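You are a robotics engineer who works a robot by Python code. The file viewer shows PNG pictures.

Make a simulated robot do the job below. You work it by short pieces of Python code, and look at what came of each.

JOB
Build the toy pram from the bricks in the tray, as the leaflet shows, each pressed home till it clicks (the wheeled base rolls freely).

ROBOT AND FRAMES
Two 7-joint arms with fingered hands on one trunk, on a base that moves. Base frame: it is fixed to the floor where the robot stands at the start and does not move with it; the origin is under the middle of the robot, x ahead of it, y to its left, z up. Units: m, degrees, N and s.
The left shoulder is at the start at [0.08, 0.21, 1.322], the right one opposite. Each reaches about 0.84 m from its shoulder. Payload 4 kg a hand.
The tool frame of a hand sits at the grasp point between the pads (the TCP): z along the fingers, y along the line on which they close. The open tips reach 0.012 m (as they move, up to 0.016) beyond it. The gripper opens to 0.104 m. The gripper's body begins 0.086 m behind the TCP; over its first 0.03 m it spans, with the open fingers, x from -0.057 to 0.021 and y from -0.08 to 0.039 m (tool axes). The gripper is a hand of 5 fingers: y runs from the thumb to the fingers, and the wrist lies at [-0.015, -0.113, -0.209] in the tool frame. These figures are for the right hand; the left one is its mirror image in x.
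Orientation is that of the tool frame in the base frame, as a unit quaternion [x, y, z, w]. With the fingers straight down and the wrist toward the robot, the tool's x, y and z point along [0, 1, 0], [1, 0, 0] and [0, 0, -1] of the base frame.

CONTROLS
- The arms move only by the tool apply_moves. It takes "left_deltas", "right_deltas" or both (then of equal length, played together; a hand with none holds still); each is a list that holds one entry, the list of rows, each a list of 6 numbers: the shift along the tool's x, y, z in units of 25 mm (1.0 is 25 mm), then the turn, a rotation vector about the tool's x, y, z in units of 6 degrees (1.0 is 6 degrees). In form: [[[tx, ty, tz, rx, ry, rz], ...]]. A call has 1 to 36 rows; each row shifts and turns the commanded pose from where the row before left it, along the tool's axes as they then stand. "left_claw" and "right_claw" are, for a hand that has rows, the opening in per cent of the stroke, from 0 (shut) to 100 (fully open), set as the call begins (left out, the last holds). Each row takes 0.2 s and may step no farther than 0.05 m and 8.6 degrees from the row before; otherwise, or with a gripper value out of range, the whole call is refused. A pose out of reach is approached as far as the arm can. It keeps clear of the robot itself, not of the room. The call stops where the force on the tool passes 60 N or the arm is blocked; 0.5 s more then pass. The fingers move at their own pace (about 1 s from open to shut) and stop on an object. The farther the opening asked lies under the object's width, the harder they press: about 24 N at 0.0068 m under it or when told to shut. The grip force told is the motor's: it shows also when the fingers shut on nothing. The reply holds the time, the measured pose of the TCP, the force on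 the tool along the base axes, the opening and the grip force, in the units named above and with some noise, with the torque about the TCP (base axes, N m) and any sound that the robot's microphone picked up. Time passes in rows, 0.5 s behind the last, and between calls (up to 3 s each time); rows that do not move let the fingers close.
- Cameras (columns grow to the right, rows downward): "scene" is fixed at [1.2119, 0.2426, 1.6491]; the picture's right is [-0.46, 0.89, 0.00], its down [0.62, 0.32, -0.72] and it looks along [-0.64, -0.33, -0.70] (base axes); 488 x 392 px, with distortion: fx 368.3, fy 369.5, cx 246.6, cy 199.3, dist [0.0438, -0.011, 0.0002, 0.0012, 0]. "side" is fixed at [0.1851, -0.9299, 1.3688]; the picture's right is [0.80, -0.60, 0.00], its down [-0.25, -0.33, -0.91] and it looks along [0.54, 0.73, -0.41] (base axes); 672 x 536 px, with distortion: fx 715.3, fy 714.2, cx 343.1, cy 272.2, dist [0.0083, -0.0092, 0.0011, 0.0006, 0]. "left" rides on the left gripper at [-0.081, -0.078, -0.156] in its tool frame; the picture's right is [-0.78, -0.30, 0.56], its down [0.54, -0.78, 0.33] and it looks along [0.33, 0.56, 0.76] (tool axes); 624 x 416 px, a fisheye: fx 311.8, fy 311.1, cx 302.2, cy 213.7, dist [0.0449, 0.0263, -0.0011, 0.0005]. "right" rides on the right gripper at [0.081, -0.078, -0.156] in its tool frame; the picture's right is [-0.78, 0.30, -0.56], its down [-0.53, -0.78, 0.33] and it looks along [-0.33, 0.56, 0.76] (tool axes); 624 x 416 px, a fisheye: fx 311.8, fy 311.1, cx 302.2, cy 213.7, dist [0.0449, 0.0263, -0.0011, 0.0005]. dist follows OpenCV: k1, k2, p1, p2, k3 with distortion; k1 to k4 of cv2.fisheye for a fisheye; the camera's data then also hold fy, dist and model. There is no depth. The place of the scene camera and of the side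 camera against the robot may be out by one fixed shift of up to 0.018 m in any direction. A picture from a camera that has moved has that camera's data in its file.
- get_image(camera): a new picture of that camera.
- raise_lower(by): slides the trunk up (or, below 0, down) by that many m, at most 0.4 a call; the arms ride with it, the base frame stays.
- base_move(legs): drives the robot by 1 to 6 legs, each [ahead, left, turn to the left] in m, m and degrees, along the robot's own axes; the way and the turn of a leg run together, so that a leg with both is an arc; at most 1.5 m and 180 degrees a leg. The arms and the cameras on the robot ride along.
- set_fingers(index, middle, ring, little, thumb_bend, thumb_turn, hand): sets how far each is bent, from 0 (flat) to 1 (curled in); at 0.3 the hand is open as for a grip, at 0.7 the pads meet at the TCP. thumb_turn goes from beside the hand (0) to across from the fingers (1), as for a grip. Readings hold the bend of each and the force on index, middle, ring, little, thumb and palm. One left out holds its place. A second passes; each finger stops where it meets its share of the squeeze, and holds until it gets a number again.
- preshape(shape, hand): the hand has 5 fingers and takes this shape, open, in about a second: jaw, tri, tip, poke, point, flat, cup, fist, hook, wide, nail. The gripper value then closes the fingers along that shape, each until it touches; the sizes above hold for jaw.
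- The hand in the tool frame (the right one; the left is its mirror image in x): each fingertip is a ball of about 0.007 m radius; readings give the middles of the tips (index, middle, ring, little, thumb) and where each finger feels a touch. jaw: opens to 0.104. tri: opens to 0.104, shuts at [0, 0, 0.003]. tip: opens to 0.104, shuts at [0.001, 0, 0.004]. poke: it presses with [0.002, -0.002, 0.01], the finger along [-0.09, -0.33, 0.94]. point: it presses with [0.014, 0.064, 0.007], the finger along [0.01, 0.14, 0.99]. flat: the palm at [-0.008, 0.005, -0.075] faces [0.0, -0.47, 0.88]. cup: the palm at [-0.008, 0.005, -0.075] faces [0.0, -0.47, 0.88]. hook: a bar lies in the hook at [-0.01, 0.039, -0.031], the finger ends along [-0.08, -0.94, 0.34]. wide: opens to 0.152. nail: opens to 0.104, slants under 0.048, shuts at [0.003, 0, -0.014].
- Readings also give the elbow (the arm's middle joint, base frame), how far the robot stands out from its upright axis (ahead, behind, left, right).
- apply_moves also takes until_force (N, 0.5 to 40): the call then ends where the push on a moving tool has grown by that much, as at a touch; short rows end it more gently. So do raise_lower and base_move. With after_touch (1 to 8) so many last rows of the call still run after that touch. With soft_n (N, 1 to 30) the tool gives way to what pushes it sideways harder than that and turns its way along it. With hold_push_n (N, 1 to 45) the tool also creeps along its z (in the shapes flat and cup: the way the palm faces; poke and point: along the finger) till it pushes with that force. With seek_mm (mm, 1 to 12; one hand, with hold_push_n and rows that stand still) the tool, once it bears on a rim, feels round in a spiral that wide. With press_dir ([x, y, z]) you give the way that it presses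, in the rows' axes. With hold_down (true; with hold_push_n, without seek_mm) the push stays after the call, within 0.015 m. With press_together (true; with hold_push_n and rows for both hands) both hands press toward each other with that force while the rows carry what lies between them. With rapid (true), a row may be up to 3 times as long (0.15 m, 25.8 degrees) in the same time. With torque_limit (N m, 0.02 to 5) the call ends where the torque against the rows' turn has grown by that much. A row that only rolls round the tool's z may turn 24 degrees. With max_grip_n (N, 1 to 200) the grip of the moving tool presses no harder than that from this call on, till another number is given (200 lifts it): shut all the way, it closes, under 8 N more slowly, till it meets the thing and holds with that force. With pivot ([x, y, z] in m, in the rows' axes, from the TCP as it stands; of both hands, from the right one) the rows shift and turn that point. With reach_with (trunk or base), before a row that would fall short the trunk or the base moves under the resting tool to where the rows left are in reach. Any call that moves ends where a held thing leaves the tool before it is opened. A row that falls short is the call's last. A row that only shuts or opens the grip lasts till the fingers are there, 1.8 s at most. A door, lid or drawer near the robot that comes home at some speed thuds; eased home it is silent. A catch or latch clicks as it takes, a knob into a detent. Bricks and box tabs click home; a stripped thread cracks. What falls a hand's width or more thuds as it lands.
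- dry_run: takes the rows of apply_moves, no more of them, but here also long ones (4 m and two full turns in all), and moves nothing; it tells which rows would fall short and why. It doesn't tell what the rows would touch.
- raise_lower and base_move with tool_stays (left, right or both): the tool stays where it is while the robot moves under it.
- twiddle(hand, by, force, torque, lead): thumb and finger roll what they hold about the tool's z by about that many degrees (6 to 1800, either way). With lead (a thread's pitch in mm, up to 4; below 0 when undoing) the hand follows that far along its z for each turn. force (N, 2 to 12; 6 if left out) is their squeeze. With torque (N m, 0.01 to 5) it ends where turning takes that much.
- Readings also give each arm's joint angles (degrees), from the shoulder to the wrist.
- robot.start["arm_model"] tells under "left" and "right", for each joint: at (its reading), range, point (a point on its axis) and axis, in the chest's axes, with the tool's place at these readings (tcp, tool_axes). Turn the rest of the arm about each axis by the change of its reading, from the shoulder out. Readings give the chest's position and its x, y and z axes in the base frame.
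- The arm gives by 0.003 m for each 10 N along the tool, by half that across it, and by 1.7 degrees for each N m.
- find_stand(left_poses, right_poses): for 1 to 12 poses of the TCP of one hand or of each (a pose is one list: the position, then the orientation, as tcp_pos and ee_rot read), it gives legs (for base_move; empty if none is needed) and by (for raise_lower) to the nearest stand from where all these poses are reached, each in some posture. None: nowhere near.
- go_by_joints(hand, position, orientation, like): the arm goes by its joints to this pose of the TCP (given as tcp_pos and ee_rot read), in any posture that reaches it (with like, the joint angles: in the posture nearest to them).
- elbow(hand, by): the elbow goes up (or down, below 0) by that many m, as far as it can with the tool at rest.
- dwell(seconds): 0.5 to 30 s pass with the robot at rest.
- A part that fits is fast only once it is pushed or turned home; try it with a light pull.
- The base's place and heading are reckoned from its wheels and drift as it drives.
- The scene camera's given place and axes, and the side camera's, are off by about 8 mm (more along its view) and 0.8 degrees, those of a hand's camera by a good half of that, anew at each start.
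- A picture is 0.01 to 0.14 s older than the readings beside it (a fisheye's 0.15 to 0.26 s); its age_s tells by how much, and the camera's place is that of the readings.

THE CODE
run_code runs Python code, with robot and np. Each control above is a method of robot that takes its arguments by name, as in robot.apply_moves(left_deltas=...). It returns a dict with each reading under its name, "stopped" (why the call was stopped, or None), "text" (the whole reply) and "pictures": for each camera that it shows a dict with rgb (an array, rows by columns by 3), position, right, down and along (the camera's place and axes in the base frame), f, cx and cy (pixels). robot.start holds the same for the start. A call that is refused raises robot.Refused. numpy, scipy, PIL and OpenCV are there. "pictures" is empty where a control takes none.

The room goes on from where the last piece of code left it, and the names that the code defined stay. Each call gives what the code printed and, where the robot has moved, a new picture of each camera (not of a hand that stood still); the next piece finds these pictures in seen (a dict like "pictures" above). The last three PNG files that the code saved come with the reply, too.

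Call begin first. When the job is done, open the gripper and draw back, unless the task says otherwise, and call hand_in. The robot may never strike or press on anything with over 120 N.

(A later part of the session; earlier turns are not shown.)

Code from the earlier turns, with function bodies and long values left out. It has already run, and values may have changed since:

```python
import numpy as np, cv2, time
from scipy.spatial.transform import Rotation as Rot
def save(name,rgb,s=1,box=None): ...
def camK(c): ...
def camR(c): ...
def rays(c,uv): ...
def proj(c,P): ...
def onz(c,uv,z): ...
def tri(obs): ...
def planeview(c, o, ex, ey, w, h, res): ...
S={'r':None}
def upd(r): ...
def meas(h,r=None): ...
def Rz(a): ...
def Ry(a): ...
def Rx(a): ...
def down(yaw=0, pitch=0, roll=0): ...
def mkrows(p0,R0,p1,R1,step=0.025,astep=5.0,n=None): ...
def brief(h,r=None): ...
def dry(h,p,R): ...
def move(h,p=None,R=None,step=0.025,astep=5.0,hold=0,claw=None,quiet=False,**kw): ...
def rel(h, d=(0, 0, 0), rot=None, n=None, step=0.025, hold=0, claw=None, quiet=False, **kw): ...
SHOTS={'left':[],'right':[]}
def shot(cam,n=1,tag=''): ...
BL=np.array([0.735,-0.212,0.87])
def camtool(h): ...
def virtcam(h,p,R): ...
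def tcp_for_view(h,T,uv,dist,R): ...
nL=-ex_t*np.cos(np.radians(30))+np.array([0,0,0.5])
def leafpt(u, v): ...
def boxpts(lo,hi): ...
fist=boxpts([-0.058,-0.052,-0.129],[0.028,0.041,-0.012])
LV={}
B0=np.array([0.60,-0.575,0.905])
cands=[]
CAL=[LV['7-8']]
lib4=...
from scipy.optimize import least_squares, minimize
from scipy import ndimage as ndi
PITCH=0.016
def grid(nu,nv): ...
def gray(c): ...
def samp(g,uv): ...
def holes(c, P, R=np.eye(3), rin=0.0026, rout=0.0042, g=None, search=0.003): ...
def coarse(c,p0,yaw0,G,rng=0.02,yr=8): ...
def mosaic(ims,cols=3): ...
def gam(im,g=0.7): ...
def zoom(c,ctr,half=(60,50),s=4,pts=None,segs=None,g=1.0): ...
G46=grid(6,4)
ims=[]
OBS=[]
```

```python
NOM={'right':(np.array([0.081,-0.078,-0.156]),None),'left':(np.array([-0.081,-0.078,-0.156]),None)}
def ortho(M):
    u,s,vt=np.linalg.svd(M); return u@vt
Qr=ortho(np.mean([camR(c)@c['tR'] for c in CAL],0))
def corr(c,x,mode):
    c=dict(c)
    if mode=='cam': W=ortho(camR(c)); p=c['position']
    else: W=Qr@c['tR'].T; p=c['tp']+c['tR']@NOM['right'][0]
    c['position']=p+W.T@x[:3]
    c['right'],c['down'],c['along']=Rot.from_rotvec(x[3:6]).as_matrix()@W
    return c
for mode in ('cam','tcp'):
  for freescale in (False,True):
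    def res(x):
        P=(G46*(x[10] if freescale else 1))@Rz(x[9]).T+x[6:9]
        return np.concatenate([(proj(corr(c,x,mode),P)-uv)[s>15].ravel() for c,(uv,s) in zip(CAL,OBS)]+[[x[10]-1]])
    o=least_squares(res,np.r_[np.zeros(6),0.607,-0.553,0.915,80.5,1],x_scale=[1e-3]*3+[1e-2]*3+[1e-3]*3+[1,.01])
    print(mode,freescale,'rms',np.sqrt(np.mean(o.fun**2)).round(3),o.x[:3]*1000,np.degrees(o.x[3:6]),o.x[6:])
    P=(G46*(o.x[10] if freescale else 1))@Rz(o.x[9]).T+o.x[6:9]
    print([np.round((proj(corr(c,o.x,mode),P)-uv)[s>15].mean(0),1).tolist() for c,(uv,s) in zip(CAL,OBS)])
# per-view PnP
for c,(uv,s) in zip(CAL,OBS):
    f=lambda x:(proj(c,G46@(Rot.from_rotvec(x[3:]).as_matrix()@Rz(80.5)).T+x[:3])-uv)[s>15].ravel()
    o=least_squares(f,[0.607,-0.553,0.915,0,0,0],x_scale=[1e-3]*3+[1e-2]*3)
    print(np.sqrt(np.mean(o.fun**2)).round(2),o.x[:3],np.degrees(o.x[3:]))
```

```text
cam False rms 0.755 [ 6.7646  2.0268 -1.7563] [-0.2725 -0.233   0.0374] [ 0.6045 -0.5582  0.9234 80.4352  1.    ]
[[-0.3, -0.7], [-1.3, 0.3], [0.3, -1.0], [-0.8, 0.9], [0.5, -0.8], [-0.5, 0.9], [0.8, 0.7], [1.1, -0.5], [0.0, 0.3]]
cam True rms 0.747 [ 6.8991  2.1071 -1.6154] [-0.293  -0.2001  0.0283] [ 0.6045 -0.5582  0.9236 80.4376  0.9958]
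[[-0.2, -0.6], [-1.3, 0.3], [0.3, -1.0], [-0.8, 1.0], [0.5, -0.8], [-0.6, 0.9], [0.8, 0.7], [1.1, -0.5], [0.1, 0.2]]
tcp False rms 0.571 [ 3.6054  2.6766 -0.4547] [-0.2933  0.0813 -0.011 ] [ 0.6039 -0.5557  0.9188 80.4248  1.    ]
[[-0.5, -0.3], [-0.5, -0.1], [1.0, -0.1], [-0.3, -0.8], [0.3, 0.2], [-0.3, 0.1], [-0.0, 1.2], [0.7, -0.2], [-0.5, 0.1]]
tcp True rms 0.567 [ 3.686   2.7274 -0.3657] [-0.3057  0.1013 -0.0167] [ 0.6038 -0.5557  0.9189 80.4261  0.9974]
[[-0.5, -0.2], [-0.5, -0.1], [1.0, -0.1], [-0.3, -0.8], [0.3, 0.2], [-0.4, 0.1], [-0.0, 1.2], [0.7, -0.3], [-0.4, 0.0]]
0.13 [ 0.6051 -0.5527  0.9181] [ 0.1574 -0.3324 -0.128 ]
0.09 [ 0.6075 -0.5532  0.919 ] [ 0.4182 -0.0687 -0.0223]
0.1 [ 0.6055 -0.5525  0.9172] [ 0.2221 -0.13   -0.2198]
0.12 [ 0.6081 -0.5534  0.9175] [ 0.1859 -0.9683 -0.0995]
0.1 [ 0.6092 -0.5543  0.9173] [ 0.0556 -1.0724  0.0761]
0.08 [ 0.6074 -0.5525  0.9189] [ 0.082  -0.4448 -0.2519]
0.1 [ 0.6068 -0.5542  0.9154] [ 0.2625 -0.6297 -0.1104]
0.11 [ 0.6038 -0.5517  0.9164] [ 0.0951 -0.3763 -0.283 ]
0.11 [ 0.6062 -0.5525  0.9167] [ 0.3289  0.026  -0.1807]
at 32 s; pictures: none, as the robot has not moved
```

```python
move('right',[0.46,-0.52,1.04],down(-9,0))
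ims=[];ims2=[]
for shp in ['tri','tip','nail']:
    upd(robot.preshape(shape=shp,hand='right'))
    for cl in [100,65,33,16,0]:
        r=rel('right',n=1,hold=4,claw=cl,quiet=True)
        print(shp,cl,r['right_width'],r['right_bend'],(np.array(r['right_fingertips'])*1000).round(1).tolist())
        if cl in (65,16):
            ims.append(shot('right')['rgb'][100:416,180:500])
            c=shot('side'); ims2.append(zoom(c,proj(c,meas('right')[0])[0]+[0,-50],(160,130),1))
save('a.png',mosaic(ims,4),1.2); save('b.png',mosaic(ims2,4),1.2)
```

```text
r p=[ 0.4603 -0.5192  1.038 ] yaw=-9.1 z=[-0.    -0.006 -1.   ] F=[0.1, -0.2, -0.9] M=[0.02, 0.01, -0.06] w=0.0962 g=0.0 ff=[0.1, 0.0, 0.0, 0.1, 0.0, 0.1] | right joints allow a turn about the tool's z of: [180.0, -110.0]
tri 100 0.1035 [0.3, 0.3, 0.95, 0.96, 0.3, 0.97] [[8.8, 57.9, 2.9], [-8.7, 58.5, 3.9], [-25.0, -6.3, -55.6], [-37.8, -8.2, -61.9], [0.4, -58.4, 1.5]]
tri 65 0.0693 [0.44, 0.44, 0.95, 0.96, 0.43, 0.99] [[8.0, 40.4, 4.2], [-8.2, 40.5, 4.3], [-24.4, -7.3, -55.1], [-36.1, -7.8, -61.0], [0.1, -42.2, 3.3]]
tri 33 0.0318 [0.57, 0.57, 0.95, 0.96, 0.58, 1.0] [[7.3, 24.2, 3.9], [-8.7, 24.6, 3.6], [-24.4, -7.3, -55.1], [-36.1, -7.8, -61.0], [-0.5, -25.4, 3.1]]
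tri 16 0.0157 [0.63, 0.63, 0.95, 0.96, 0.64, 1.0] [[8.9, 14.7, 4.2], [-8.8, 16.2, 4.6], [-24.9, -6.9, -56.0], [-36.1, -7.8, -61.0], [-0.3, -16.0, 3.5]]
tri 0 0.0002 [0.71, 0.72, 1.0, 1.0, 0.74, 1.0] [[7.6, 2.8, 2.6], [-8.4, 0.7, 2.6], [-23.7, -7.1, -62.8], [-36.3, -6.5, -69.5], [1.6, 3.6, -0.4]]
tip 100 0.0985 [0.3, 0.93, 0.95, 0.96, 0.3, 0.98] [[0.5, 58.3, 2.4], [-9.6, -3.3, -46.9], [-24.3, -6.4, -55.9], [-35.6, -7.6, -62.0], [-0.6, -58.7, 1.5]]
tip 65 0.0676 [0.44, 0.93, 0.95, 0.96, 0.44, 1.0] [[-0.6, 41.1, 3.7], [-9.6, -3.3, -46.9], [-24.9, -6.3, -54.5], [-37.4, -8.7, -62.0], [-0.4, -42.4, 2.9]]
tip 33 0.0341 [0.57, 0.93, 0.95, 0.96, 0.57, 1.0] [[0.5, 23.5, 4.0], [-9.6, -3.3, -46.9], [-24.9, -6.3, -54.5], [-36.1, -7.8, -62.4], [-0.4, -24.5, 2.7]]
tip 16 0.0136 [0.63, 0.93, 0.95, 0.96, 0.64, 1.0] [[0.0, 14.3, 3.5], [-9.6, -3.3, -46.9], [-25.3, -6.7, -56.7], [-36.1, -7.8, -62.4], [-0.1, -16.0, 2.9]]
tip 0 0.0 [0.7, 0.99, 1.0, 1.0, 0.7, 1.0] [[2.1, 3.6, 4.4], [-9.5, -3.1, -57.1], [-23.9, -6.4, -63.6], [-35.8, -7.2, -69.4], [-2.9, -4.8, 3.2]]
nail 100 0.0929 [0.33, 0.93, 0.95, 0.96, 0.35, 0.98] [[0.1, 53.3, 4.0], [-8.7, -4.5, -46.8], [-25.0, -6.5, -56.8], [-35.5, -7.5, -62.0], [0.0, -59.1, 0.9]]
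nail 65 0.0666 [0.45, 0.93, 0.95, 0.96, 0.4, 1.0] [[0.0, 41.2, 0.4], [-8.7, -4.5, -46.8], [-25.8, -6.8, -54.5], [-35.5, -7.5, -62.0], [0.3, -42.2, 0.1]]
nail 33 0.0349 [0.68, 0.93, 0.95, 0.96, 0.48, 1.0] [[2.2, 23.9, -14.1], [-8.7, -4.5, -46.8], [-25.8, -6.8, -54.5], [-35.5, -7.5, -62.0], [1.1, -25.3, -15.2]]
nail 16 0.0172 [0.73, 0.93, 0.95, 0.96, 0.5, 1.0] [[2.7, 16.0, -12.4], [-8.7, -4.5, -46.8], [-25.8, -6.8, -54.5], [-37.0, -7.3, -60.8], [1.9, -15.6, -14.8]]
nail 0 0.0 [0.77, 0.97, 0.99, 1.0, 0.51, 1.0] [[3.6, 2.7, -13.5], [-8.3, -4.0, -53.5], [-24.7, -8.3, -61.3], [-36.0, -7.9, -66.1], [2.9, -7.6, -14.5]]
at 67 s; pictures: scene, right, side, a.png, b.png
```

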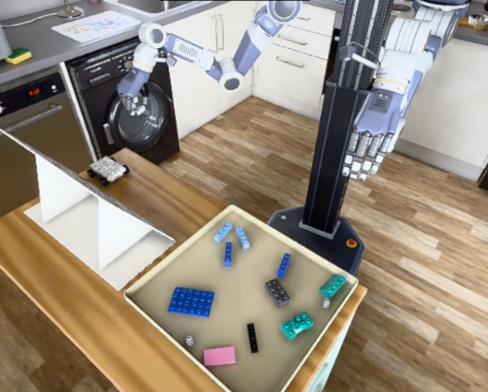

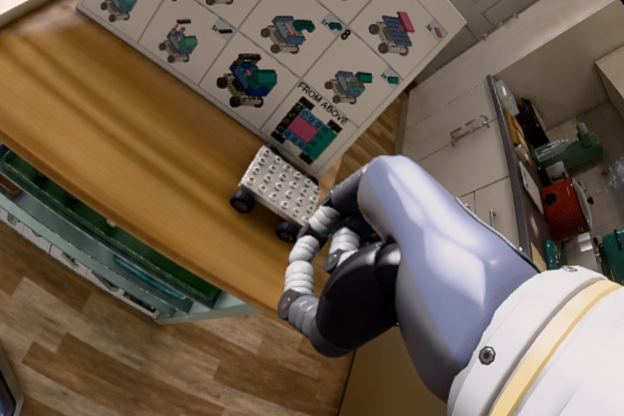

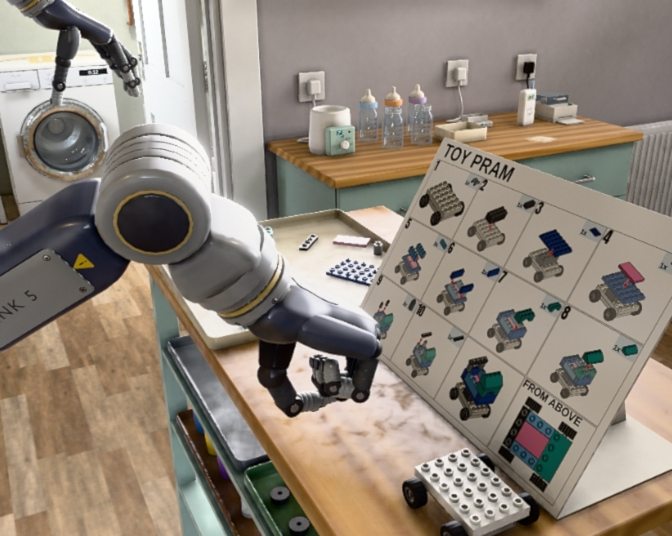

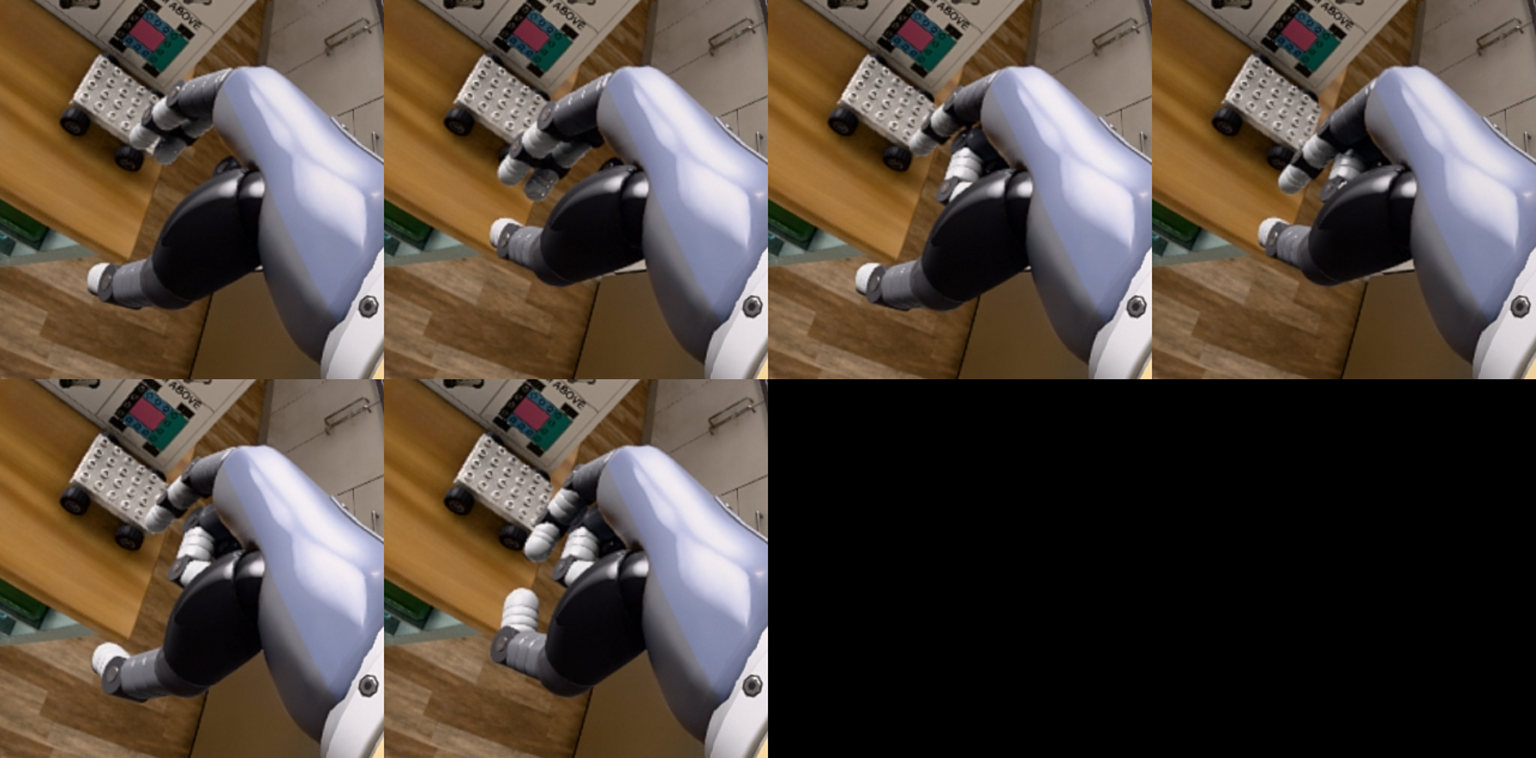

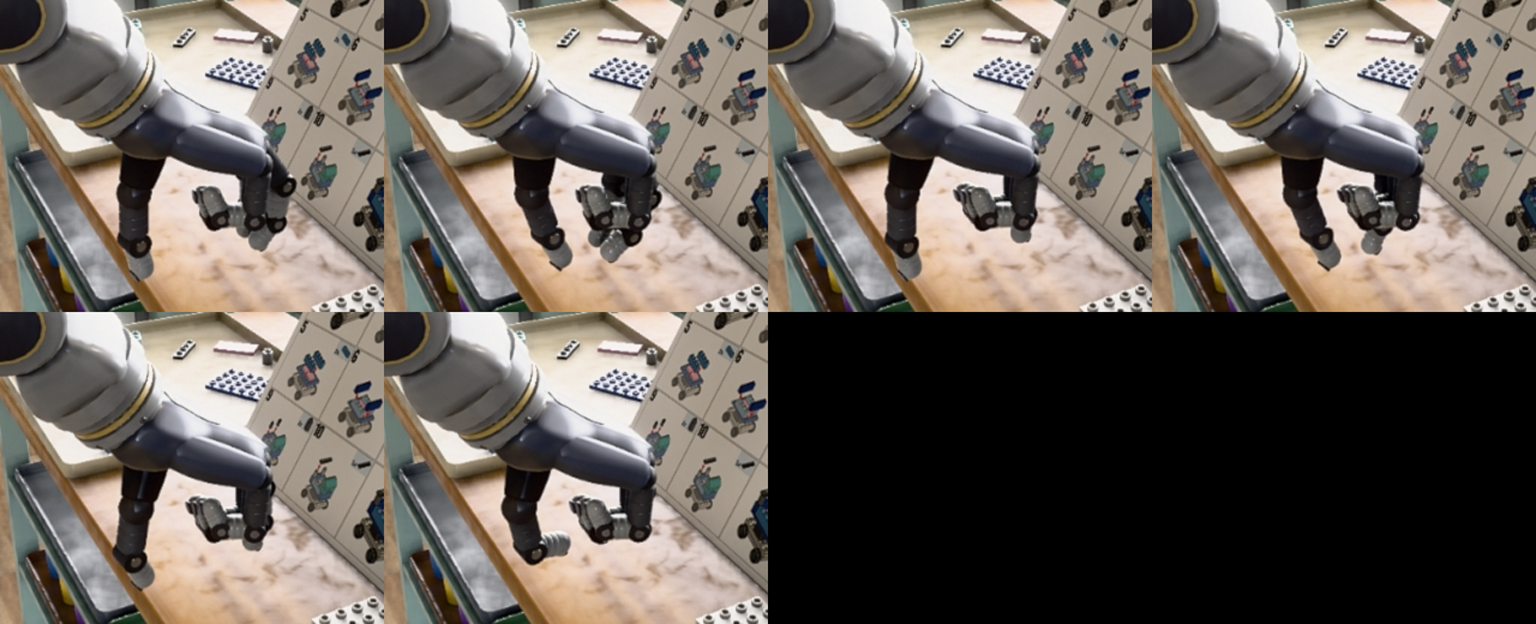

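```python
upd(robot.preshape(shape='tri',hand='right'))
move('right',[0.42,-0.38,1.07],down(0,0))
r=upd(robot.base_move(legs=[[0.186,0.019,0],[0,0,-9.8]]))
print(r['text'])
```

```text
r p=[ 0.4208 -0.3809  1.0716] yaw=-0.2 z=[ 0.     0.006 -1.   ] F=[-0.5, 0.4, 0.1] M=[0.01, 0.0, -0.01] w=0.0977 g=0.1 ff=[0.0, 0.1, 0.0, 0.0, 0.0, 0.0] | right joints allow a turn about the tool's z of: [60.0, -190.0]
clock: 74.7
left_tcp_pos: [0.7513, 0.0997, 1.189]
left_ee_rot: [0.765, 0.644, -0.001, -0.001]
left_ft_force: [-1.3, -0.4, 1.0]
left_moment: [-0.03, 0.01, 0.02]
left_width: 0.1037
left_grasp_force: 0.1
left_shape: jaw
left_bend: [0.3, 0.3, 0.3, 0.3, 0.3, 0.97]
left_finger forces: [0.0, 0.1, 0.0, 0.0, 0.0, 0.1]
left_fingertips: [[-0.0059, 0.0577, 0.0027], [0.0107, 0.0592, 0.0048], [0.0281, 0.0603, -0.0006], [0.0431, 0.057, -0.0188], [0.0003, -0.0583, 0.0022]]
left_joint angles: [-5.0, 52.9, 2.4, 99.7, -4.1, -115.5, -0.1]
left_elbow: [0.5187, 0.1506, 1.125]
right_tcp_pos: [0.5351, -0.4265, 1.0726]
right_ee_rot: [0.765, 0.644, 0.003, -0.003]
right_ft_force: [-0.4, 0.7, 0.4]
right_moment: [-0.01, 0.0, -0.01]
right_width: 0.0977
right_grasp_force: 0.0
right_shape: tri
right_bend: [0.31, 0.3, 0.95, 0.96, 0.34, 0.97]
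right_finger forces: [0.2, 0.0, 0.1, 0.0, 0.0, 0.0]
right_fingertips: [[0.009, 0.0571, 0.0043], [-0.0083, 0.0591, 0.0033], [-0.0253, -0.0075, -0.0552], [-0.0359, -0.0084, -0.0618], [0.0003, -0.0589, 0.0018]]
right_joint angles: [65.0, 28.6, -30.4, 113.9, 34.6, -102.0, -14.8]
right_elbow: [0.2519, -0.328, 1.0514]
trunk travel left (down, up): [-0.697, 0.143]
robot x, y, heading: [0.1857, 0.0184, -9.8]
stands out: [0.619, 0.27, 0.28, 0.442]
chest position: [0.189, 0.0178, 1.3225]
chest axes: [[0.9854, -0.1705, -0.0021], [0.1705, 0.9854, -0.0001], [0.0021, -0.0002, 1.0]]
at 75 s; pictures: scene, right, left, side
```

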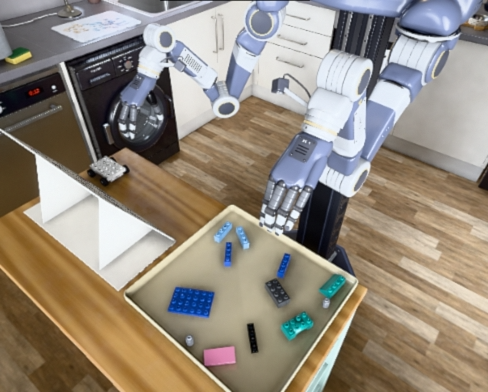

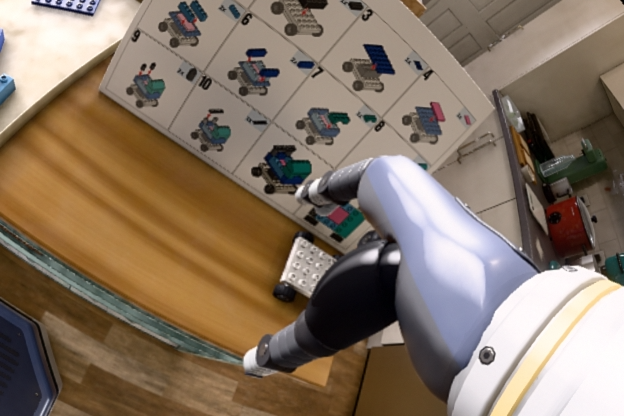

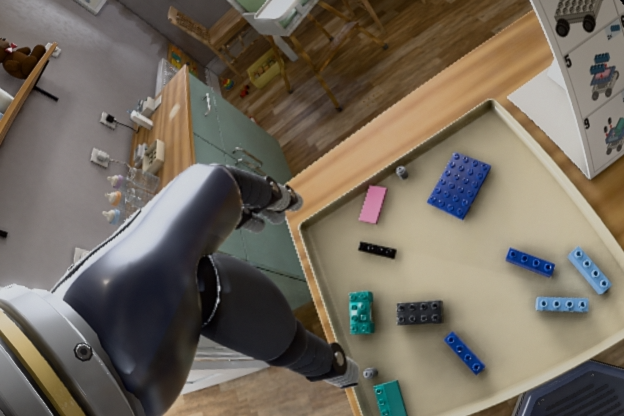

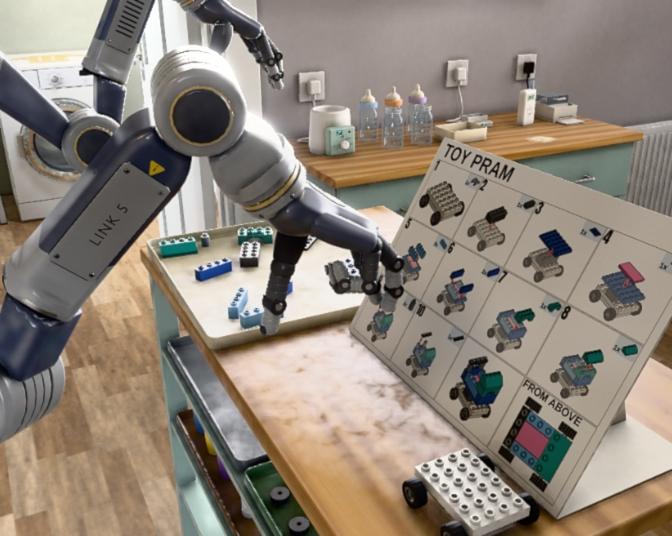

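```python
MOUNT={'right':(NOM['right'][0]+Qr.T@np.array([3.6054,2.6766,-0.4547])*1e-3, Rot.from_rotvec(np.radians([-0.2933,0.0813,-0.011])).as_matrix()@Qr)}
def cc(c):
    c=dict(c); t,Q=MOUNT[c['cam']]
    c['position']=c['tp']+c['tR']@t
    c['right'],c['down'],c['along']=Q@c['tR'].T
    return c
def pnp_cam(c,Pw,uv):
    # move the camera so that it fits the points
    def mk(x):
        d=dict(c); d['position']=c['position']+x[:3]
        d['right'],d['down'],d['along']=Rot.from_rotvec(x[3:]).as_matrix()@camR(c); return d
    o=least_squares(lambda x:np.r_[(proj(mk(x),Pw)-uv).ravel()/0.12,x[:3]/0.001,x[3:]/0.003],np.zeros(6),x_scale=[1e-3]*3+[1e-2]*3)
    return mk(o.x)
Bp=np.array([0.6039,-0.5557,0.9188]); BR=Rz(80.425)
CC=[pnp_cam(cc(c),(G46@BR.T+Bp)[s>15],uv[s>15]) for c,(uv,s) in zip(CAL,OBS)]
def gridlines(im,res,u0,v0,step=0.01,sv=1):
    im=np.ascontiguousarray(im)
    for k in range(-30,30):
        x=int(round((k*step-u0)/res)); y=int(round((sv*k*step-v0*sv)/res))
        if 0<=x<im.shape[1]: cv2.line(im,(x,0),(x,8),(0,255,255),1); cv2.putText(im,str(int(round(k*step*1000))),(x+2,20),0,0.35,(0,255,255),1)
        if 0<=y<im.shape[0]: cv2.line(im,(0,y),(8,y),(0,255,255),1); cv2.putText(im,str(int(round(k*step*1000))),(10,y+4),0,0.35,(0,255,255),1)
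    return im
ims=[]
for i,v in [(1,0.032),(8,0.032),(1,0.046),(8,0.046)]:
    im=planeview(CC[i],Bp+BR@np.array([0.06,v,0.01]),-BR[:,0],[0,0,-1],0.12,0.06,0.00016)
    ims.append(gridlines(gam(im),0.00016,-0.06,0.01,sv=-1))
for i,z in [(0,-0.004),(4,-0.004)]:
    im=planeview(CC[i],Bp+BR@np.array([0.06,-0.01,z]),-BR[:,0],BR[:,1],0.12,0.06,0.00016)
    ims.append(gridlines(gam(im),0.00016,-0.06,-0.01))
save('a.png',mosaic(ims,2))
```

```text
at 75 s; pictures: a.png
```

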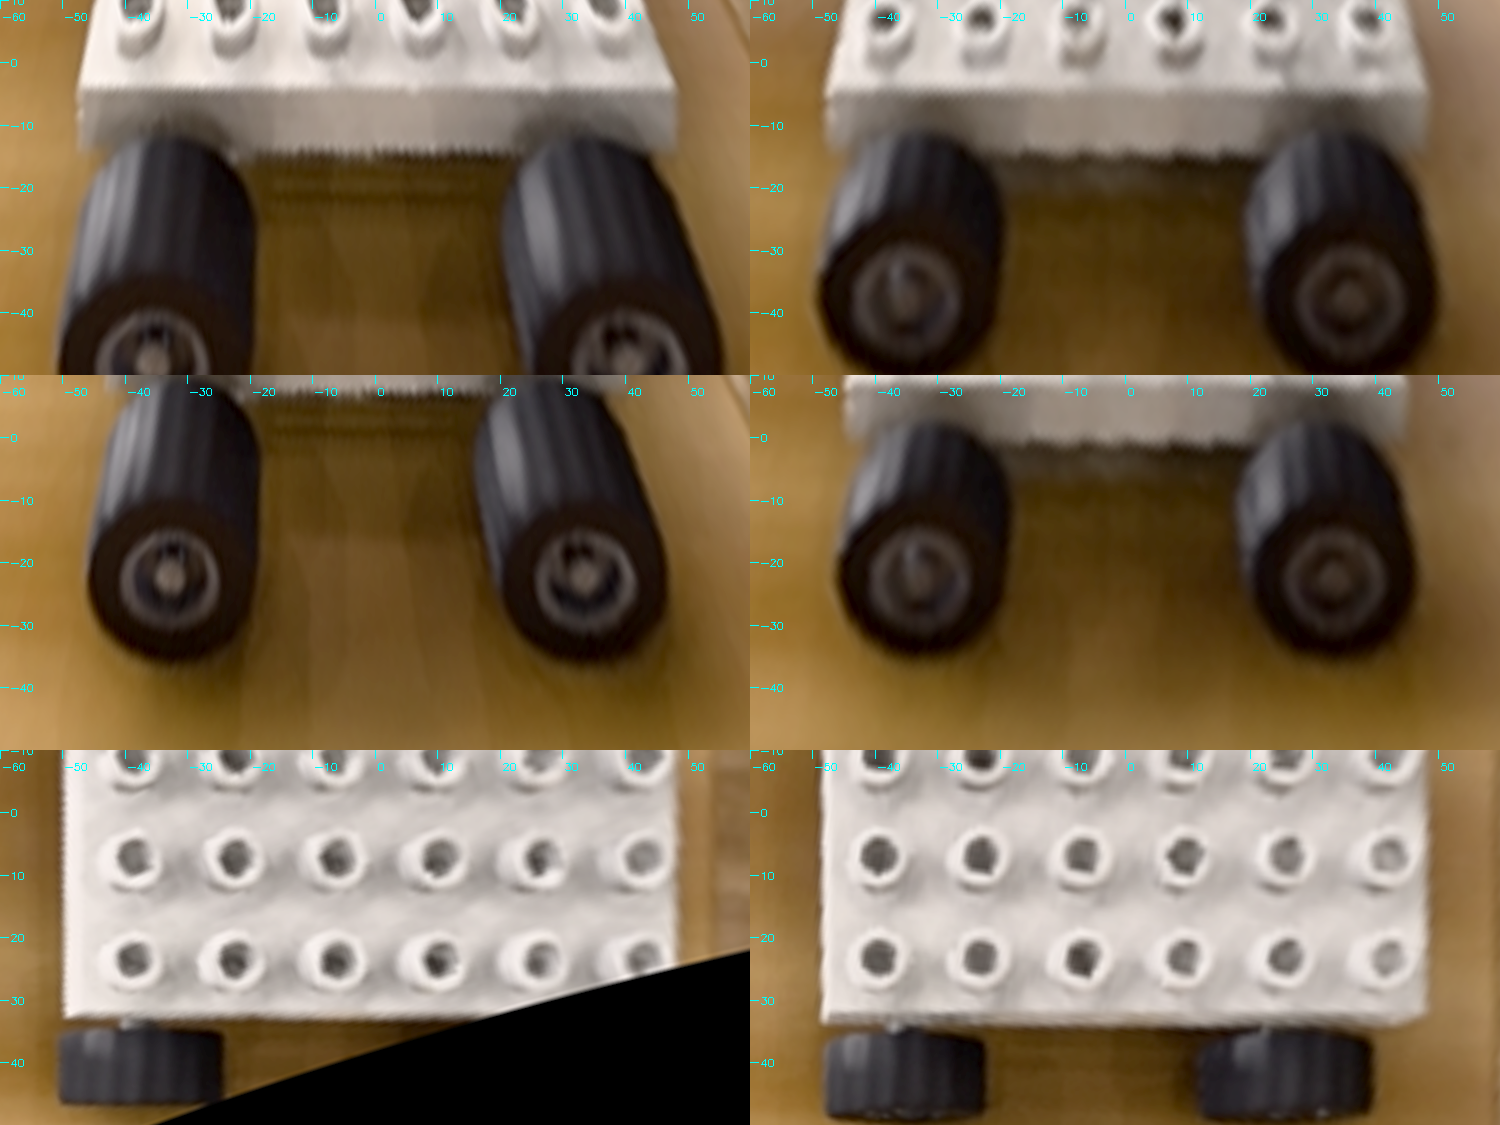

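```python
lib5 = r'''
def fitgrid(c,G,p0,yaw0,free=(0,1,5),thr=15,iters=2,search=0.003,g=None):
    x=np.r_[p0,0,0,yaw0].astype(float)
    def pose(x): return x[:3], Rz(x[5])@Rot.from_rotvec(np.radians([x[3],x[4],0])).as_matrix()
    for it in range(iters):
        p,R=pose(x); uv,s=holes(c,G@R.T+p,R,search=search,g=g); ok=s>thr
        for k in range(3):
            def f(y):
                z=x.copy(); z[list(free)]=y; p,R=pose(z)
                return (proj(c,G[ok]@R.T+p)-uv[ok]).ravel()
            o=least_squares(f,x[list(free)],x_scale=np.array([1e-3]*3+[1]*3)[list(free)],loss='soft_l1',f_scale=0.3)
            x[list(free)]=o.x; p,R=pose(x)
            e=np.linalg.norm(proj(c,G@R.T+p)-uv,axis=1)
            ok=(s>thr)&(e<max(0.5,3*np.median(e[ok])))
        search=0.0015
    return dict(x=x,n=int(ok.sum()),rms=float(np.sqrt(np.mean(e[ok]**2))),uv=uv,ok=ok,p=p,R=R)
def fine(h,p,R,tol=0.0004,n=3,quiet=False):
    for i in range(n):
        p0,R0=meas(h); e=np.array(p)-p0; er=np.degrees(Rot.from_matrix(R@R0.T).as_rotvec())
        if np.linalg.norm(e)<tol and np.linalg.norm(er)<0.35: break
        r=rel(h,e,er,hold=1,quiet=True)
        if r['stopped']: break
    if not quiet: brief(h)
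'''
open('lib5.py','w').write(lib5); exec(lib5)
TY=-9.6
ex_t=Rz(TY)[:,0]; ey_t=Rz(TY)[:,1]
Rg=down(TY)
move('right',[0.585,-0.555,0.985],Rg,claw=85)
def look_base(p0=Bp,yaw=80.4,free=(0,1,2,5)):
    c=cc(shot('right',2,'base'))
    s,p,yw=coarse(c,p0,yaw,G46,rng=0.007,yr=3)
    f=fitgrid(c,G46,p,yw,free,thr=40)
    return c,f
c,f=look_base(); print(f['x'],f['n'],f['rms'])
log=[]
for d in [(0,0,0),(1,0,0),(1,0,0),(-1,0,0),(-1,0,0),(-1,0,0),(0,1,0),(0,1,0),(0,-1,0),(0,-1,0),(0,0,-1),(0,0,-1),(0,0,1),(0,0,1),(0.3,0,0),(0.3,0,0),(0.3,0,0)]:
    p0=meas('right')[0]
    rel('right',np.array(d)*1e-3,hold=1,quiet=True)
    c,f=look_base()
    print(d,'meas',((meas('right')[0]-p0)*1e3).round(1),'base seen at',((f['p']-Bp)*1e3).round(2),f['x'][5].round(2),f['n'],round(f['rms'],2),'cam',(1e3*c['tR'].T@(SHOTS['right'][-1]['position']-c['tp'])).round(1), S['r']['trunk travel left (down, up)'])
```

```text
r p=[ 0.5843 -0.5574  0.9831] yaw=-9.7 z=[-0.001  0.004 -1.   ] F=[-0.4, -0.1, -0.7] M=[-0.02, -0.01, -0.01] w=0.09 g=0.0 ff=[0.1, 0.0, 0.1, 0.0, 0.0, 0.0] | right joints allow a turn about the tool's z of: [170.0, -90.0]
[ 0.6035 -0.5564  0.9175  0.      0.     80.2432] 24 0.24073332007383838
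(0, 0, 0) meas [0.3 0.  0.4] base seen at [-0.18 -0.68 -0.77] 80.25 24 0.23 cam [  81.3  -77.2 -157.2] [-0.697, 0.143]
(1, 0, 0) meas [ 1.2 -0.2  0.1] base seen at [-0.24 -1.03 -0.63] 80.34 23 0.23 cam [  82.4  -76.2 -156.2] [-0.697, 0.143]
(1, 0, 0) meas [1.2 0.8 2.7] base seen at [-0.37 -0.42  1.14] 80.24 24 0.22 cam [  82.2  -77.2 -155.8] [-0.697, 0.143]
(-1, 0, 0) meas [-1.2  0.1 -2. ] base seen at [-0.58 -0.5  -0.84] 80.25 24 0.2 cam [  82.8  -77.7 -157.8] [-0.697, 0.143]
(-1, 0, 0) meas [-0.8  0.2  0.9] base seen at [-0.53 -0.26  0.53] 80.3 24 0.28 cam [  81.8  -77.  -155.5] [-0.697, 0.143]
(-1, 0, 0) meas [-1.6 -1.  -0.6] base seen at [-1.21 -1.4  -0.03] 80.25 23 0.25 cam [  83.9  -77.6 -156.3] [-0.697, 0.143]
(0, 1, 0) meas [ 1.   0.8 -0.4] base seen at [-0.06 -1.31 -0.75] 80.25 24 0.28 cam [  83.3  -77.3 -157.8] [-0.697, 0.143]
(0, 1, 0) meas [-0.3  2.3  0.2] base seen at [-0.51  0.03  0.06] 80.32 23 0.24 cam [  82.   -77.1 -156.1] [-0.697, 0.143]
(0, -1, 0) meas [-0.3 -1.3 -0.7] base seen at [-0.19 -0.56 -0.96] 80.23 24 0.28 cam [  81.9  -78.3 -157.9] [-0.697, 0.143]
(0, -1, 0) meas [-0.1  0.1  0.1] base seen at [-1.06  0.24 -0.81] 80.27 24 0.27 cam [  81.6  -77.1 -156.4] [-0.697, 0.143]
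(0, 0, -1) meas [-0.3 -1.9  0. ] base seen at [-0.78 -0.99  0.06] 80.27 24 0.25 cam [  81.7  -76.9 -157.2] [-0.697, 0.143]
(0, 0, -1) meas [ 0.7  0.1 -0.7] base seen at [-0.51 -0.91 -0.07] 80.2 24 0.22 cam [  83.1  -77.1 -155.6] [-0.697, 0.143]
(0, 0, 1) meas [-0.4  1.3  1.4] base seen at [-0.85 -0.15  0.47] 80.23 23 0.24 cam [  81.5  -76.4 -156.2] [-0.697, 0.143]
(0, 0, 1) meas [0. 0. 0.] base seen at [-0.86 -0.12  0.46] 80.22 24 0.26 cam [  81.5  -76.4 -156.2] [-0.697, 0.143]
(0.3, 0, 0) meas [0. 0. 0.] base seen at [-0.87 -0.12  0.52] 80.27 23 0.23 cam [  81.5  -76.4 -156.3] [-0.697, 0.143]
(0.3, 0, 0) meas [ 1.2 -0.7 -0.5] base seen at [-0.01 -0.57 -1.17] 80.27 24 0.24 cam [  81.3  -78.2 -156.8] [-0.697, 0.143]
(0.3, 0, 0) meas [0. 0. 0.] base seen at [-0.01 -0.58 -1.14] 80.25 24 0.26 cam [  81.3  -78.2 -156.7] [-0.697, 0.143]
at 103 s; pictures: scene, right, side
```

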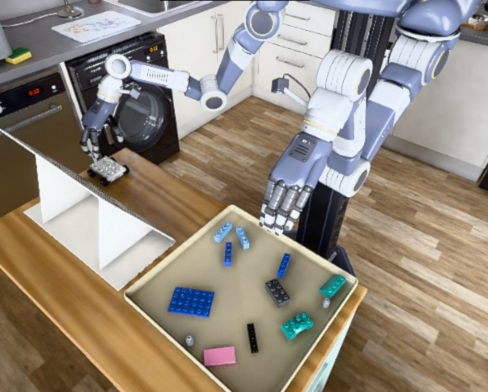

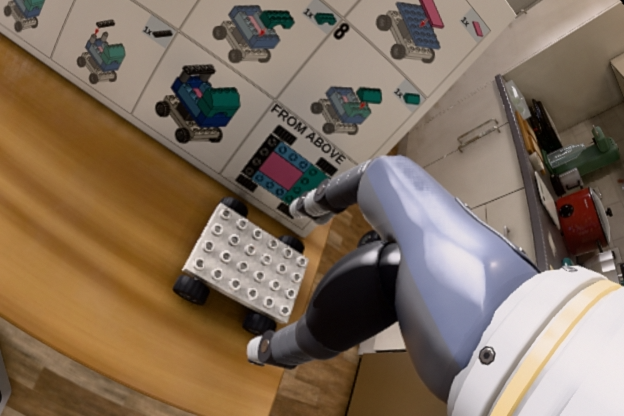

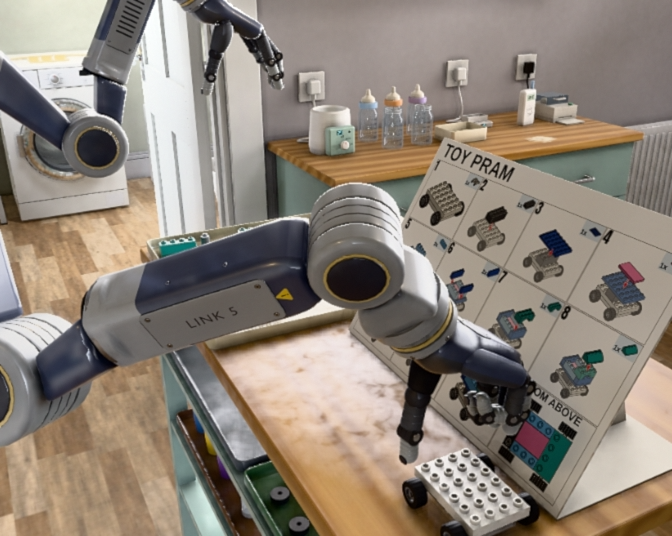

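```python
def truth(c):
    f=fitgrid(c,G46,Bp,80.3,(0,1,2,3,4,5),thr=40)
    q=f['R'].T@(c['tp']-f['p']); 
    return Rz(80.3)@q, f
prev=None
for c in SHOTS['right'][-18:]:
    q,f=truth(cc(c)); 
    if prev is not None: print(((q-prev)*1e3).round(2),f['x'][3:].round(2),round(f['rms'],2),c['joints'])
    prev=q
def via(h,d,lift=0.006,hold=1,**kw):
    p0,R0=meas(h); d=np.array(d,float); L=np.array([0,0,lift])
    rows=[list(R0.T@(d+L)/0.025)+[0,0,0],[0]*6,list(R0.T@(-L/2)/0.025)+[0,0,0],list(R0.T@(-L/2)/0.025)+[0,0,0]]+[[0]*6]*hold
    rows=[[float(v) for v in r] for r in rows]
    return upd(robot.apply_moves(**{h+'_deltas':[rows]},**kw))
print()
for d in [(0,0,0),(0,0,0),(0.5,0,0),(0.5,0,0),(-0.5,0,0),(-0.5,0,0),(0,0.5,0),(0,0.5,0),(0,-0.5,0),(0,-0.5,0),(0,0,-1),(0,0,1)]:
    via('right',np.array(d)*1e-3)
    q,f=truth(cc(shot('right',2)))
    print(d,((q-prev)*1e3).round(2),f['x'][3:].round(2),round(f['rms'],2),S['r']['right_joint angles']); prev=q
```

```text
[-0.03 -0.11 -0.17] [-0.48 -0.31 80.36] 0.2 [63.4, 36.8, -27.2, 78.1, 37.5, -79.7, -32.9]
[ 1.2   0.46 -0.26] [-0.31 -0.59 80.51] 0.22 [63.2, 36.9, -27.2, 77.9, 37.5, -79.5, -32.8]
[ 1.67 -0.36  1.47] [-0.82 -0.1  80.33] 0.16 [63.0, 37.0, -27.2, 77.8, 37.5, -79.6, -32.6]
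[-1.25  0.62 -0.62] [-0.36 -0.53 80.43] 0.17 [63.1, 36.9, -27.2, 77.9, 37.5, -79.6, -32.6]
[-0.54 -0.05 -0.14] [-0.72 -0.49 80.5 ] 0.24 [63.2, 36.8, -27.1, 78.1, 37.5, -79.7, -32.7]
[-0.92  0.19 -0.17] [-0.66 -0.57 80.47] 0.19 [63.4, 36.7, -27.1, 78.3, 37.5, -79.8, -32.8]
[0.23 0.78 0.53] [-1.   -0.65 80.49] 0.18 [63.4, 36.6, -27.1, 78.4, 37.4, -79.8, -32.8]
[-0.44  0.79 -0.78] [-0.52 -0.45 80.47] 0.21 [63.3, 36.4, -27.2, 78.6, 37.3, -79.9, -32.6]
[-0.23 -0.72  0.34] [-0.83 -0.52 80.43] 0.19 [63.4, 36.5, -27.1, 78.5, 37.4, -79.9, -32.8]
[ 0.66 -0.6  -0.11] [-0.71 -0.58 80.46] 0.21 [63.3, 36.7, -27.1, 78.3, 37.4, -79.8, -32.8]
[-0.53 -0.93 -0.43] [-0.92 -0.29 80.4 ] 0.18 [63.4, 36.6, -27.1, 78.1, 37.5, -79.7, -33.0]
[ 0.23 -0.08 -0.64] [-0.78 -0.22 80.32] 0.17 [63.3, 36.6, -27.1, 78.0, 37.5, -79.6, -33.0]
[0.13 0.7  0.93] [-0.91 -0.35 80.39] 0.21 [63.3, 36.6, -27.1, 78.2, 37.4, -79.7, -32.9]
[ 0.04 -0.01 -0.02] [-0.92 -0.37 80.39] 0.19 [63.3, 36.6, -27.1, 78.2, 37.4, -79.7, -32.9]
[-0.    0.03  0.  ] [-0.92 -0.39 80.4 ] 0.19 [63.3, 36.6, -27.1, 78.2, 37.4, -79.7, -32.9]
[-0.05 -0.06  0.49] [-0.37 -0.6  80.45] 0.21 [63.3, 36.8, -27.0, 78.2, 37.5, -79.8, -32.8]
[-0.    0.01  0.01] [-0.38 -0.6  80.43] 0.23 [63.3, 36.7, -27.0, 78.2, 37.5, -79.8, -32.8]

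(0, 0, 0) [ 0.4  -0.03 -0.47] [-0.67 -0.64 80.47] 0.2 [63.2, 36.7, -26.9, 78.1, 37.4, -79.8, -32.9]
(0, 0, 0) [ 0.42  0.09 -0.31] [-0.78 -0.55 80.49] 0.19 [63.1, 36.6, -26.8, 78.1, 37.3, -79.7, -32.9]
(0.5, 0, 0) [ 0.69 -0.28  0.23] [-0.31 -0.61 80.44] 0.18 [63.9, 37.1, -28.4, 77.9, 38.0, -79.2, -32.3]
(0.5, 0, 0) [0.91 0.18 0.14] [-0.91 -0.41 80.44] 0.2 [63.7, 37.1, -28.3, 77.8, 37.9, -79.2, -32.3]
(-0.5, 0, 0) [-0.62 -0.17 -0.2 ] [-0.56 -0.29 80.38] 0.15 [63.8, 36.9, -28.2, 78.1, 37.9, -79.3, -32.4]
(-0.5, 0, 0) [-0.76  0.15  0.07] [-0.15 -0.73 80.45] 0.21 [63.7, 37.0, -28.0, 78.0, 37.9, -79.4, -32.4]
(0, 0.5, 0) [0.24 0.73 0.17] [-0.76 -0.55 80.41] 0.23 [63.6, 36.8, -27.9, 78.2, 37.7, -79.4, -32.4]
(0, 0.5, 0) [-0.07  0.4  -0.  ] [-0.96 -0.65 80.52] 0.19 [63.6, 36.7, -27.8, 78.2, 37.7, -79.4, -32.5]
(0, -0.5, 0) [-0.6  -0.66 -0.27] [-0.79 -0.69 80.5 ] 0.2 [63.6, 36.7, -27.6, 78.1, 37.7, -79.5, -32.7]
(0, -0.5, 0) [-0.1  -0.43  0.64] [-0.73 -0.62 80.48] 0.24 [63.5, 36.8, -27.5, 78.1, 37.6, -79.6, -32.7]
(0, 0, -1) [ 0.39 -0.29 -1.55] [-1.08 -0.65 80.49] 0.22 [63.5, 36.7, -27.4, 77.9, 37.6, -79.4, -32.9]
(0, 0, 1) [-0.85  0.01  1.12] [-0.21 -0.61 80.48] 0.22 [63.4, 36.8, -27.2, 78.0, 37.6, -79.6, -32.8]
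at 127 s; pictures: scene, side
```

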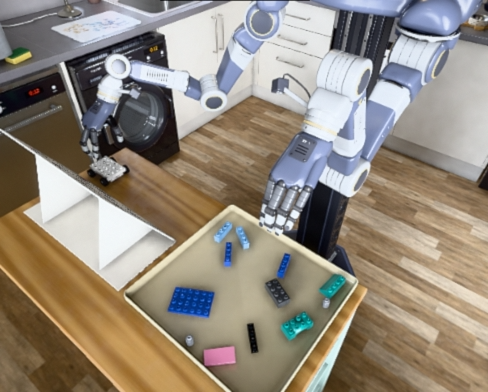

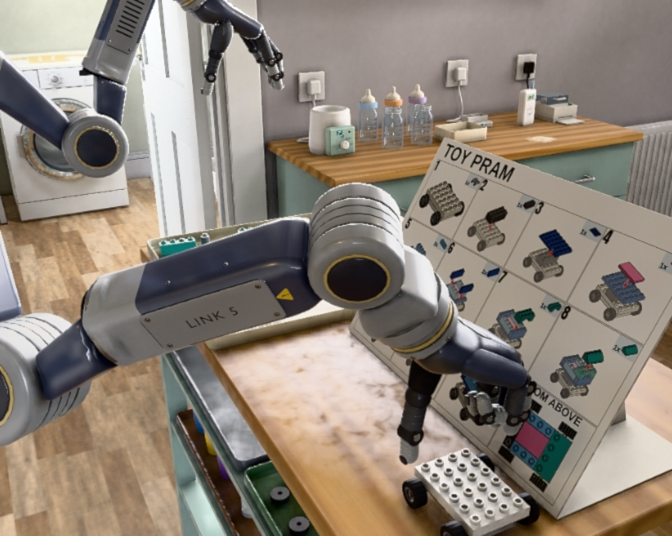

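```python
lib6 = r'''
EST={}
def reset(h):
    p,R=meas(h); EST[h]=[p,R,1]
def est(h):
    if h not in EST: reset(h)
    return EST[h][0].copy(),EST[h][1].copy()
def runrows(h,rows,claw=None,quiet=False,contact=False,**kw):
    rows=[[float(v) for v in r] for r in rows]
    p,R=est(h); n=EST[h][2]
    while rows:
        part=rows[:36]; rows=rows[36:]
        a={h+'_deltas':[part]}
        if claw is not None: a[h+'_claw']=float(claw)
        r=upd(robot.apply_moves(**a,**kw)); dist=0
        for w in part:
            p=p+R@np.array(w[:3])*0.025; R=R@Rot.from_rotvec(np.radians(np.array(w[3:])*6)).as_matrix(); dist+=np.linalg.norm(w[:3])*0.025
        pm,Rm=meas(h); er=Rot.from_matrix(Rm@R.T).as_rotvec()
        if r['stopped'] or contact or 'hold_push_n' in kw or 'soft_n' in kw or np.linalg.norm(pm-p)>0.005 or np.linalg.norm(er)>0.02:
            if not r['stopped'] and not contact and 'hold_push_n' not in kw: print('  off by',((pm-p)*1e3).round(1),np.degrees(er).round(1))
            p,R,n=pm,Rm,1
        elif dist>0.001 and np.linalg.norm(r[h+'_ft_force'])<3:
            n=min(n+1,3 if dist>0.08 else 6); p=p+(pm-p)/n; R=Rot.from_rotvec(er/n).as_matrix()@R
        EST[h]=[p,R,n]
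        if r['stopped']: break
    if not quiet or r['stopped']: brief(h)
    return r
def move(h,p=None,R=None,step=0.025,astep=5.0,hold=0,n=None,**kw):
    p0,R0=est(h)
    p=p0 if p is None else np.array(p,float); R=R0 if R is None else R
    return runrows(h,mkrows(p0,R0,p,R,step,astep,n)+[[0.]*6]*hold,**kw)
def rel(h,d=(0,0,0),rot=None,**kw):
    p0,R0=est(h)
    return move(h,p0+np.array(d,float),R0 if rot is None else Rot.from_rotvec(np.radians(rot)).as_matrix()@R0,**kw)
def path(h,wps,step=0.025,astep=5.0,hold=0,**kw):
    p0,R0=est(h); rows=[]
    for w in wps:
        if w is None: rows.append([0.]*6); continue
        p,R=np.array(w[0],float),w[1]
        rows+=mkrows(p0,R0,p,R,w[2] if len(w)>2 else step,astep); p0,R0=p,R
    return runrows(h,rows+[[0.]*6]*hold,**kw)
def via(h,d=(0,0,0),rot=None,lift=0.005,**kw):
    p0,R0=est(h); p=p0+np.array(d,float); R=R0 if rot is None else Rot.from_rotvec(np.radians(rot)).as_matrix()@R0
    return path(h,[(p+[0,0,lift],R),None,(p,R,lift/2)],hold=1,**kw)
def grip(h,claw,hold=3,**kw): return rel(h,n=1,hold=hold,claw=claw,**kw)
def shot(cam,n=2,tag=''):
    if cam in SHOTS: upd(robot.dwell(seconds=0.5))
    cs=[robot.get_image(camera=cam)['pictures'][cam] for i in range(n)]
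    c=dict(cs[-1])
    if n>1: c['rgb']=np.clip(np.mean([x['rgb'].astype(np.float32) for x in cs],0)+0.5,0,255).astype(np.uint8)
    c['tag']=tag; c['cam']=cam
    if cam in SHOTS:
        c['mp'],c['mR']=meas(cam); c['tp'],c['tR']=est(cam); c['raw']={k:c[k] for k in ('position','right','down','along')}
        if np.linalg.norm(S['r'][cam+'_ft_force'])>3 or np.linalg.norm(c['mp']-c['tp'])>0.004: c['tp'],c['tR']=c['mp'],c['mR']
        c['joints']=S['r'][cam+'_joint angles']; c['tips']=np.array(S['r'][cam+'_fingertips'])
        if cam in MOUNT: c=cc(c)
        SHOTS[cam].append(c)
    return c
def tips(h):
    p,R=meas(h); return p+np.array(S['r'][h+'_fingertips'])@R.T
'''
open('lib6.py','w').write(lib6); exec(lib6)
reset('right'); reset('left')
Rg=down(80.35-90)
move('right',[0.6035,-0.5563,0.95],Rg,step=0.015,claw=80)
c=shot('right'); f=fitgrid(c,G46,Bp,80.3,(0,1,2,5),thr=40); print(f['x'],f['n'],f['rms'])
print(tips('right'))
```

```text
r p=[ 0.6049 -0.5549  0.9511] yaw=-9.8 z=[-0.001  0.002 -1.   ] F=[-0.8, -0.3, -0.4] M=[-0.01, 0.0, -0.03] w=0.0874 g=0.0 ff=[0.0, 0.0, 0.0, 0.0, 0.1, 0.0] | right joints allow a turn about the tool's z of: [160.0, -70.0]
[ 0.603  -0.557   0.9186  0.      0.     80.4233] 19 0.19341564572393996
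[[ 0.6539 -0.5556  0.9452]
 [ 0.6501 -0.5725  0.9477]
 [ 0.5934 -0.5778  1.0063]
 [ 0.5903 -0.5895  1.0128]
 [ 0.556  -0.5468  0.9485]]
at 129 s; pictures: scene, right, side
```

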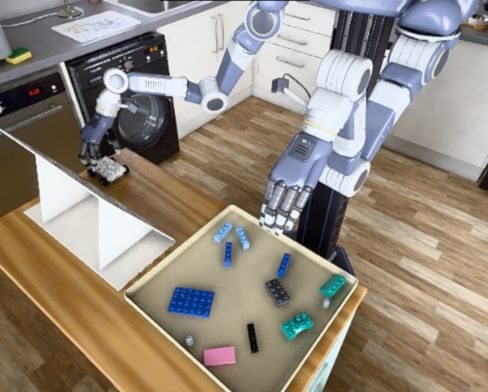

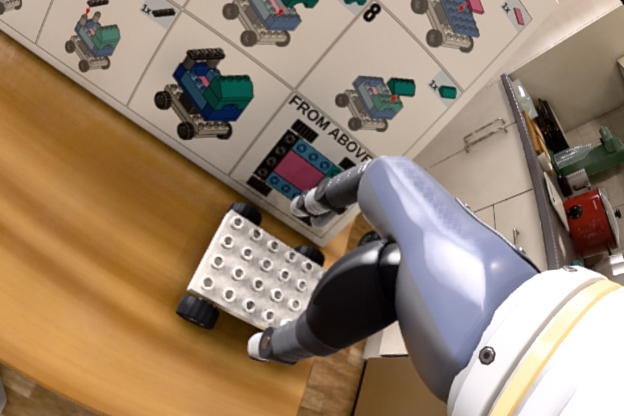

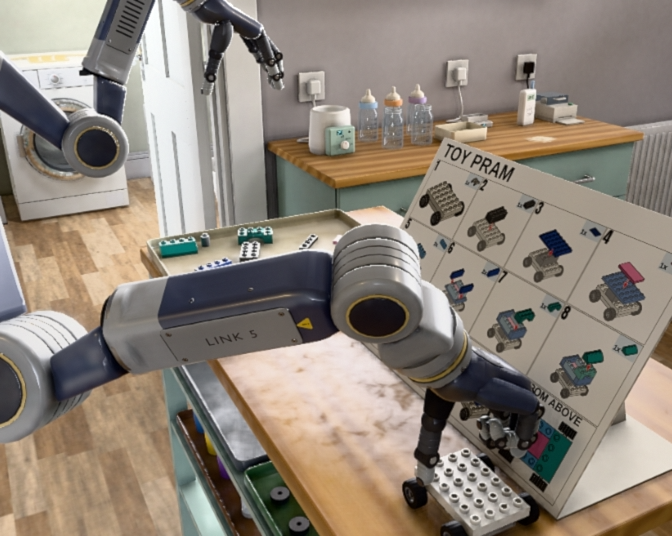

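```python
ZT=0.883
e=onz(c,[(322,247),(240,190),(160,128)],ZT); print(e, (e-f['p'])@ex_t)
if ((e-f['p'])@ex_t).min()>0.058:
    move('right',[0.603,-0.557,0.9125],Rg,step=0.008,claw=74,until_force=3)
    print(tips('right'))
    c=shot('right'); save('a.png',zoom(c,(290,265),(120,110),4))
```

```text
[[ 0.6617 -0.6186  0.883 ]
 [ 0.6798 -0.526   0.883 ]
 [ 0.7007 -0.4413  0.883 ]] [0.0681 0.0705 0.0771]
r p=[ 0.6033 -0.5569  0.9111] yaw=-9.2 z=[ 0.003 -0.003 -1.   ] F=[-0.2, -0.1, 0.5] M=[-0.01, 0.03, 0.02] w=0.0775 g=0.1 ff=[0.0, 0.0, 0.1, 0.1, 0.0, 0.0] | right joints allow a turn about the tool's z of: [150.0, -70.0]
[[ 0.6502 -0.556   0.9068]
 [ 0.6471 -0.5728  0.9073]
 [ 0.5927 -0.5803  0.9669]
 [ 0.5894 -0.5911  0.9728]
 [ 0.5574 -0.5492  0.9075]]
at 132 s; pictures: scene, right, side, a.png
```

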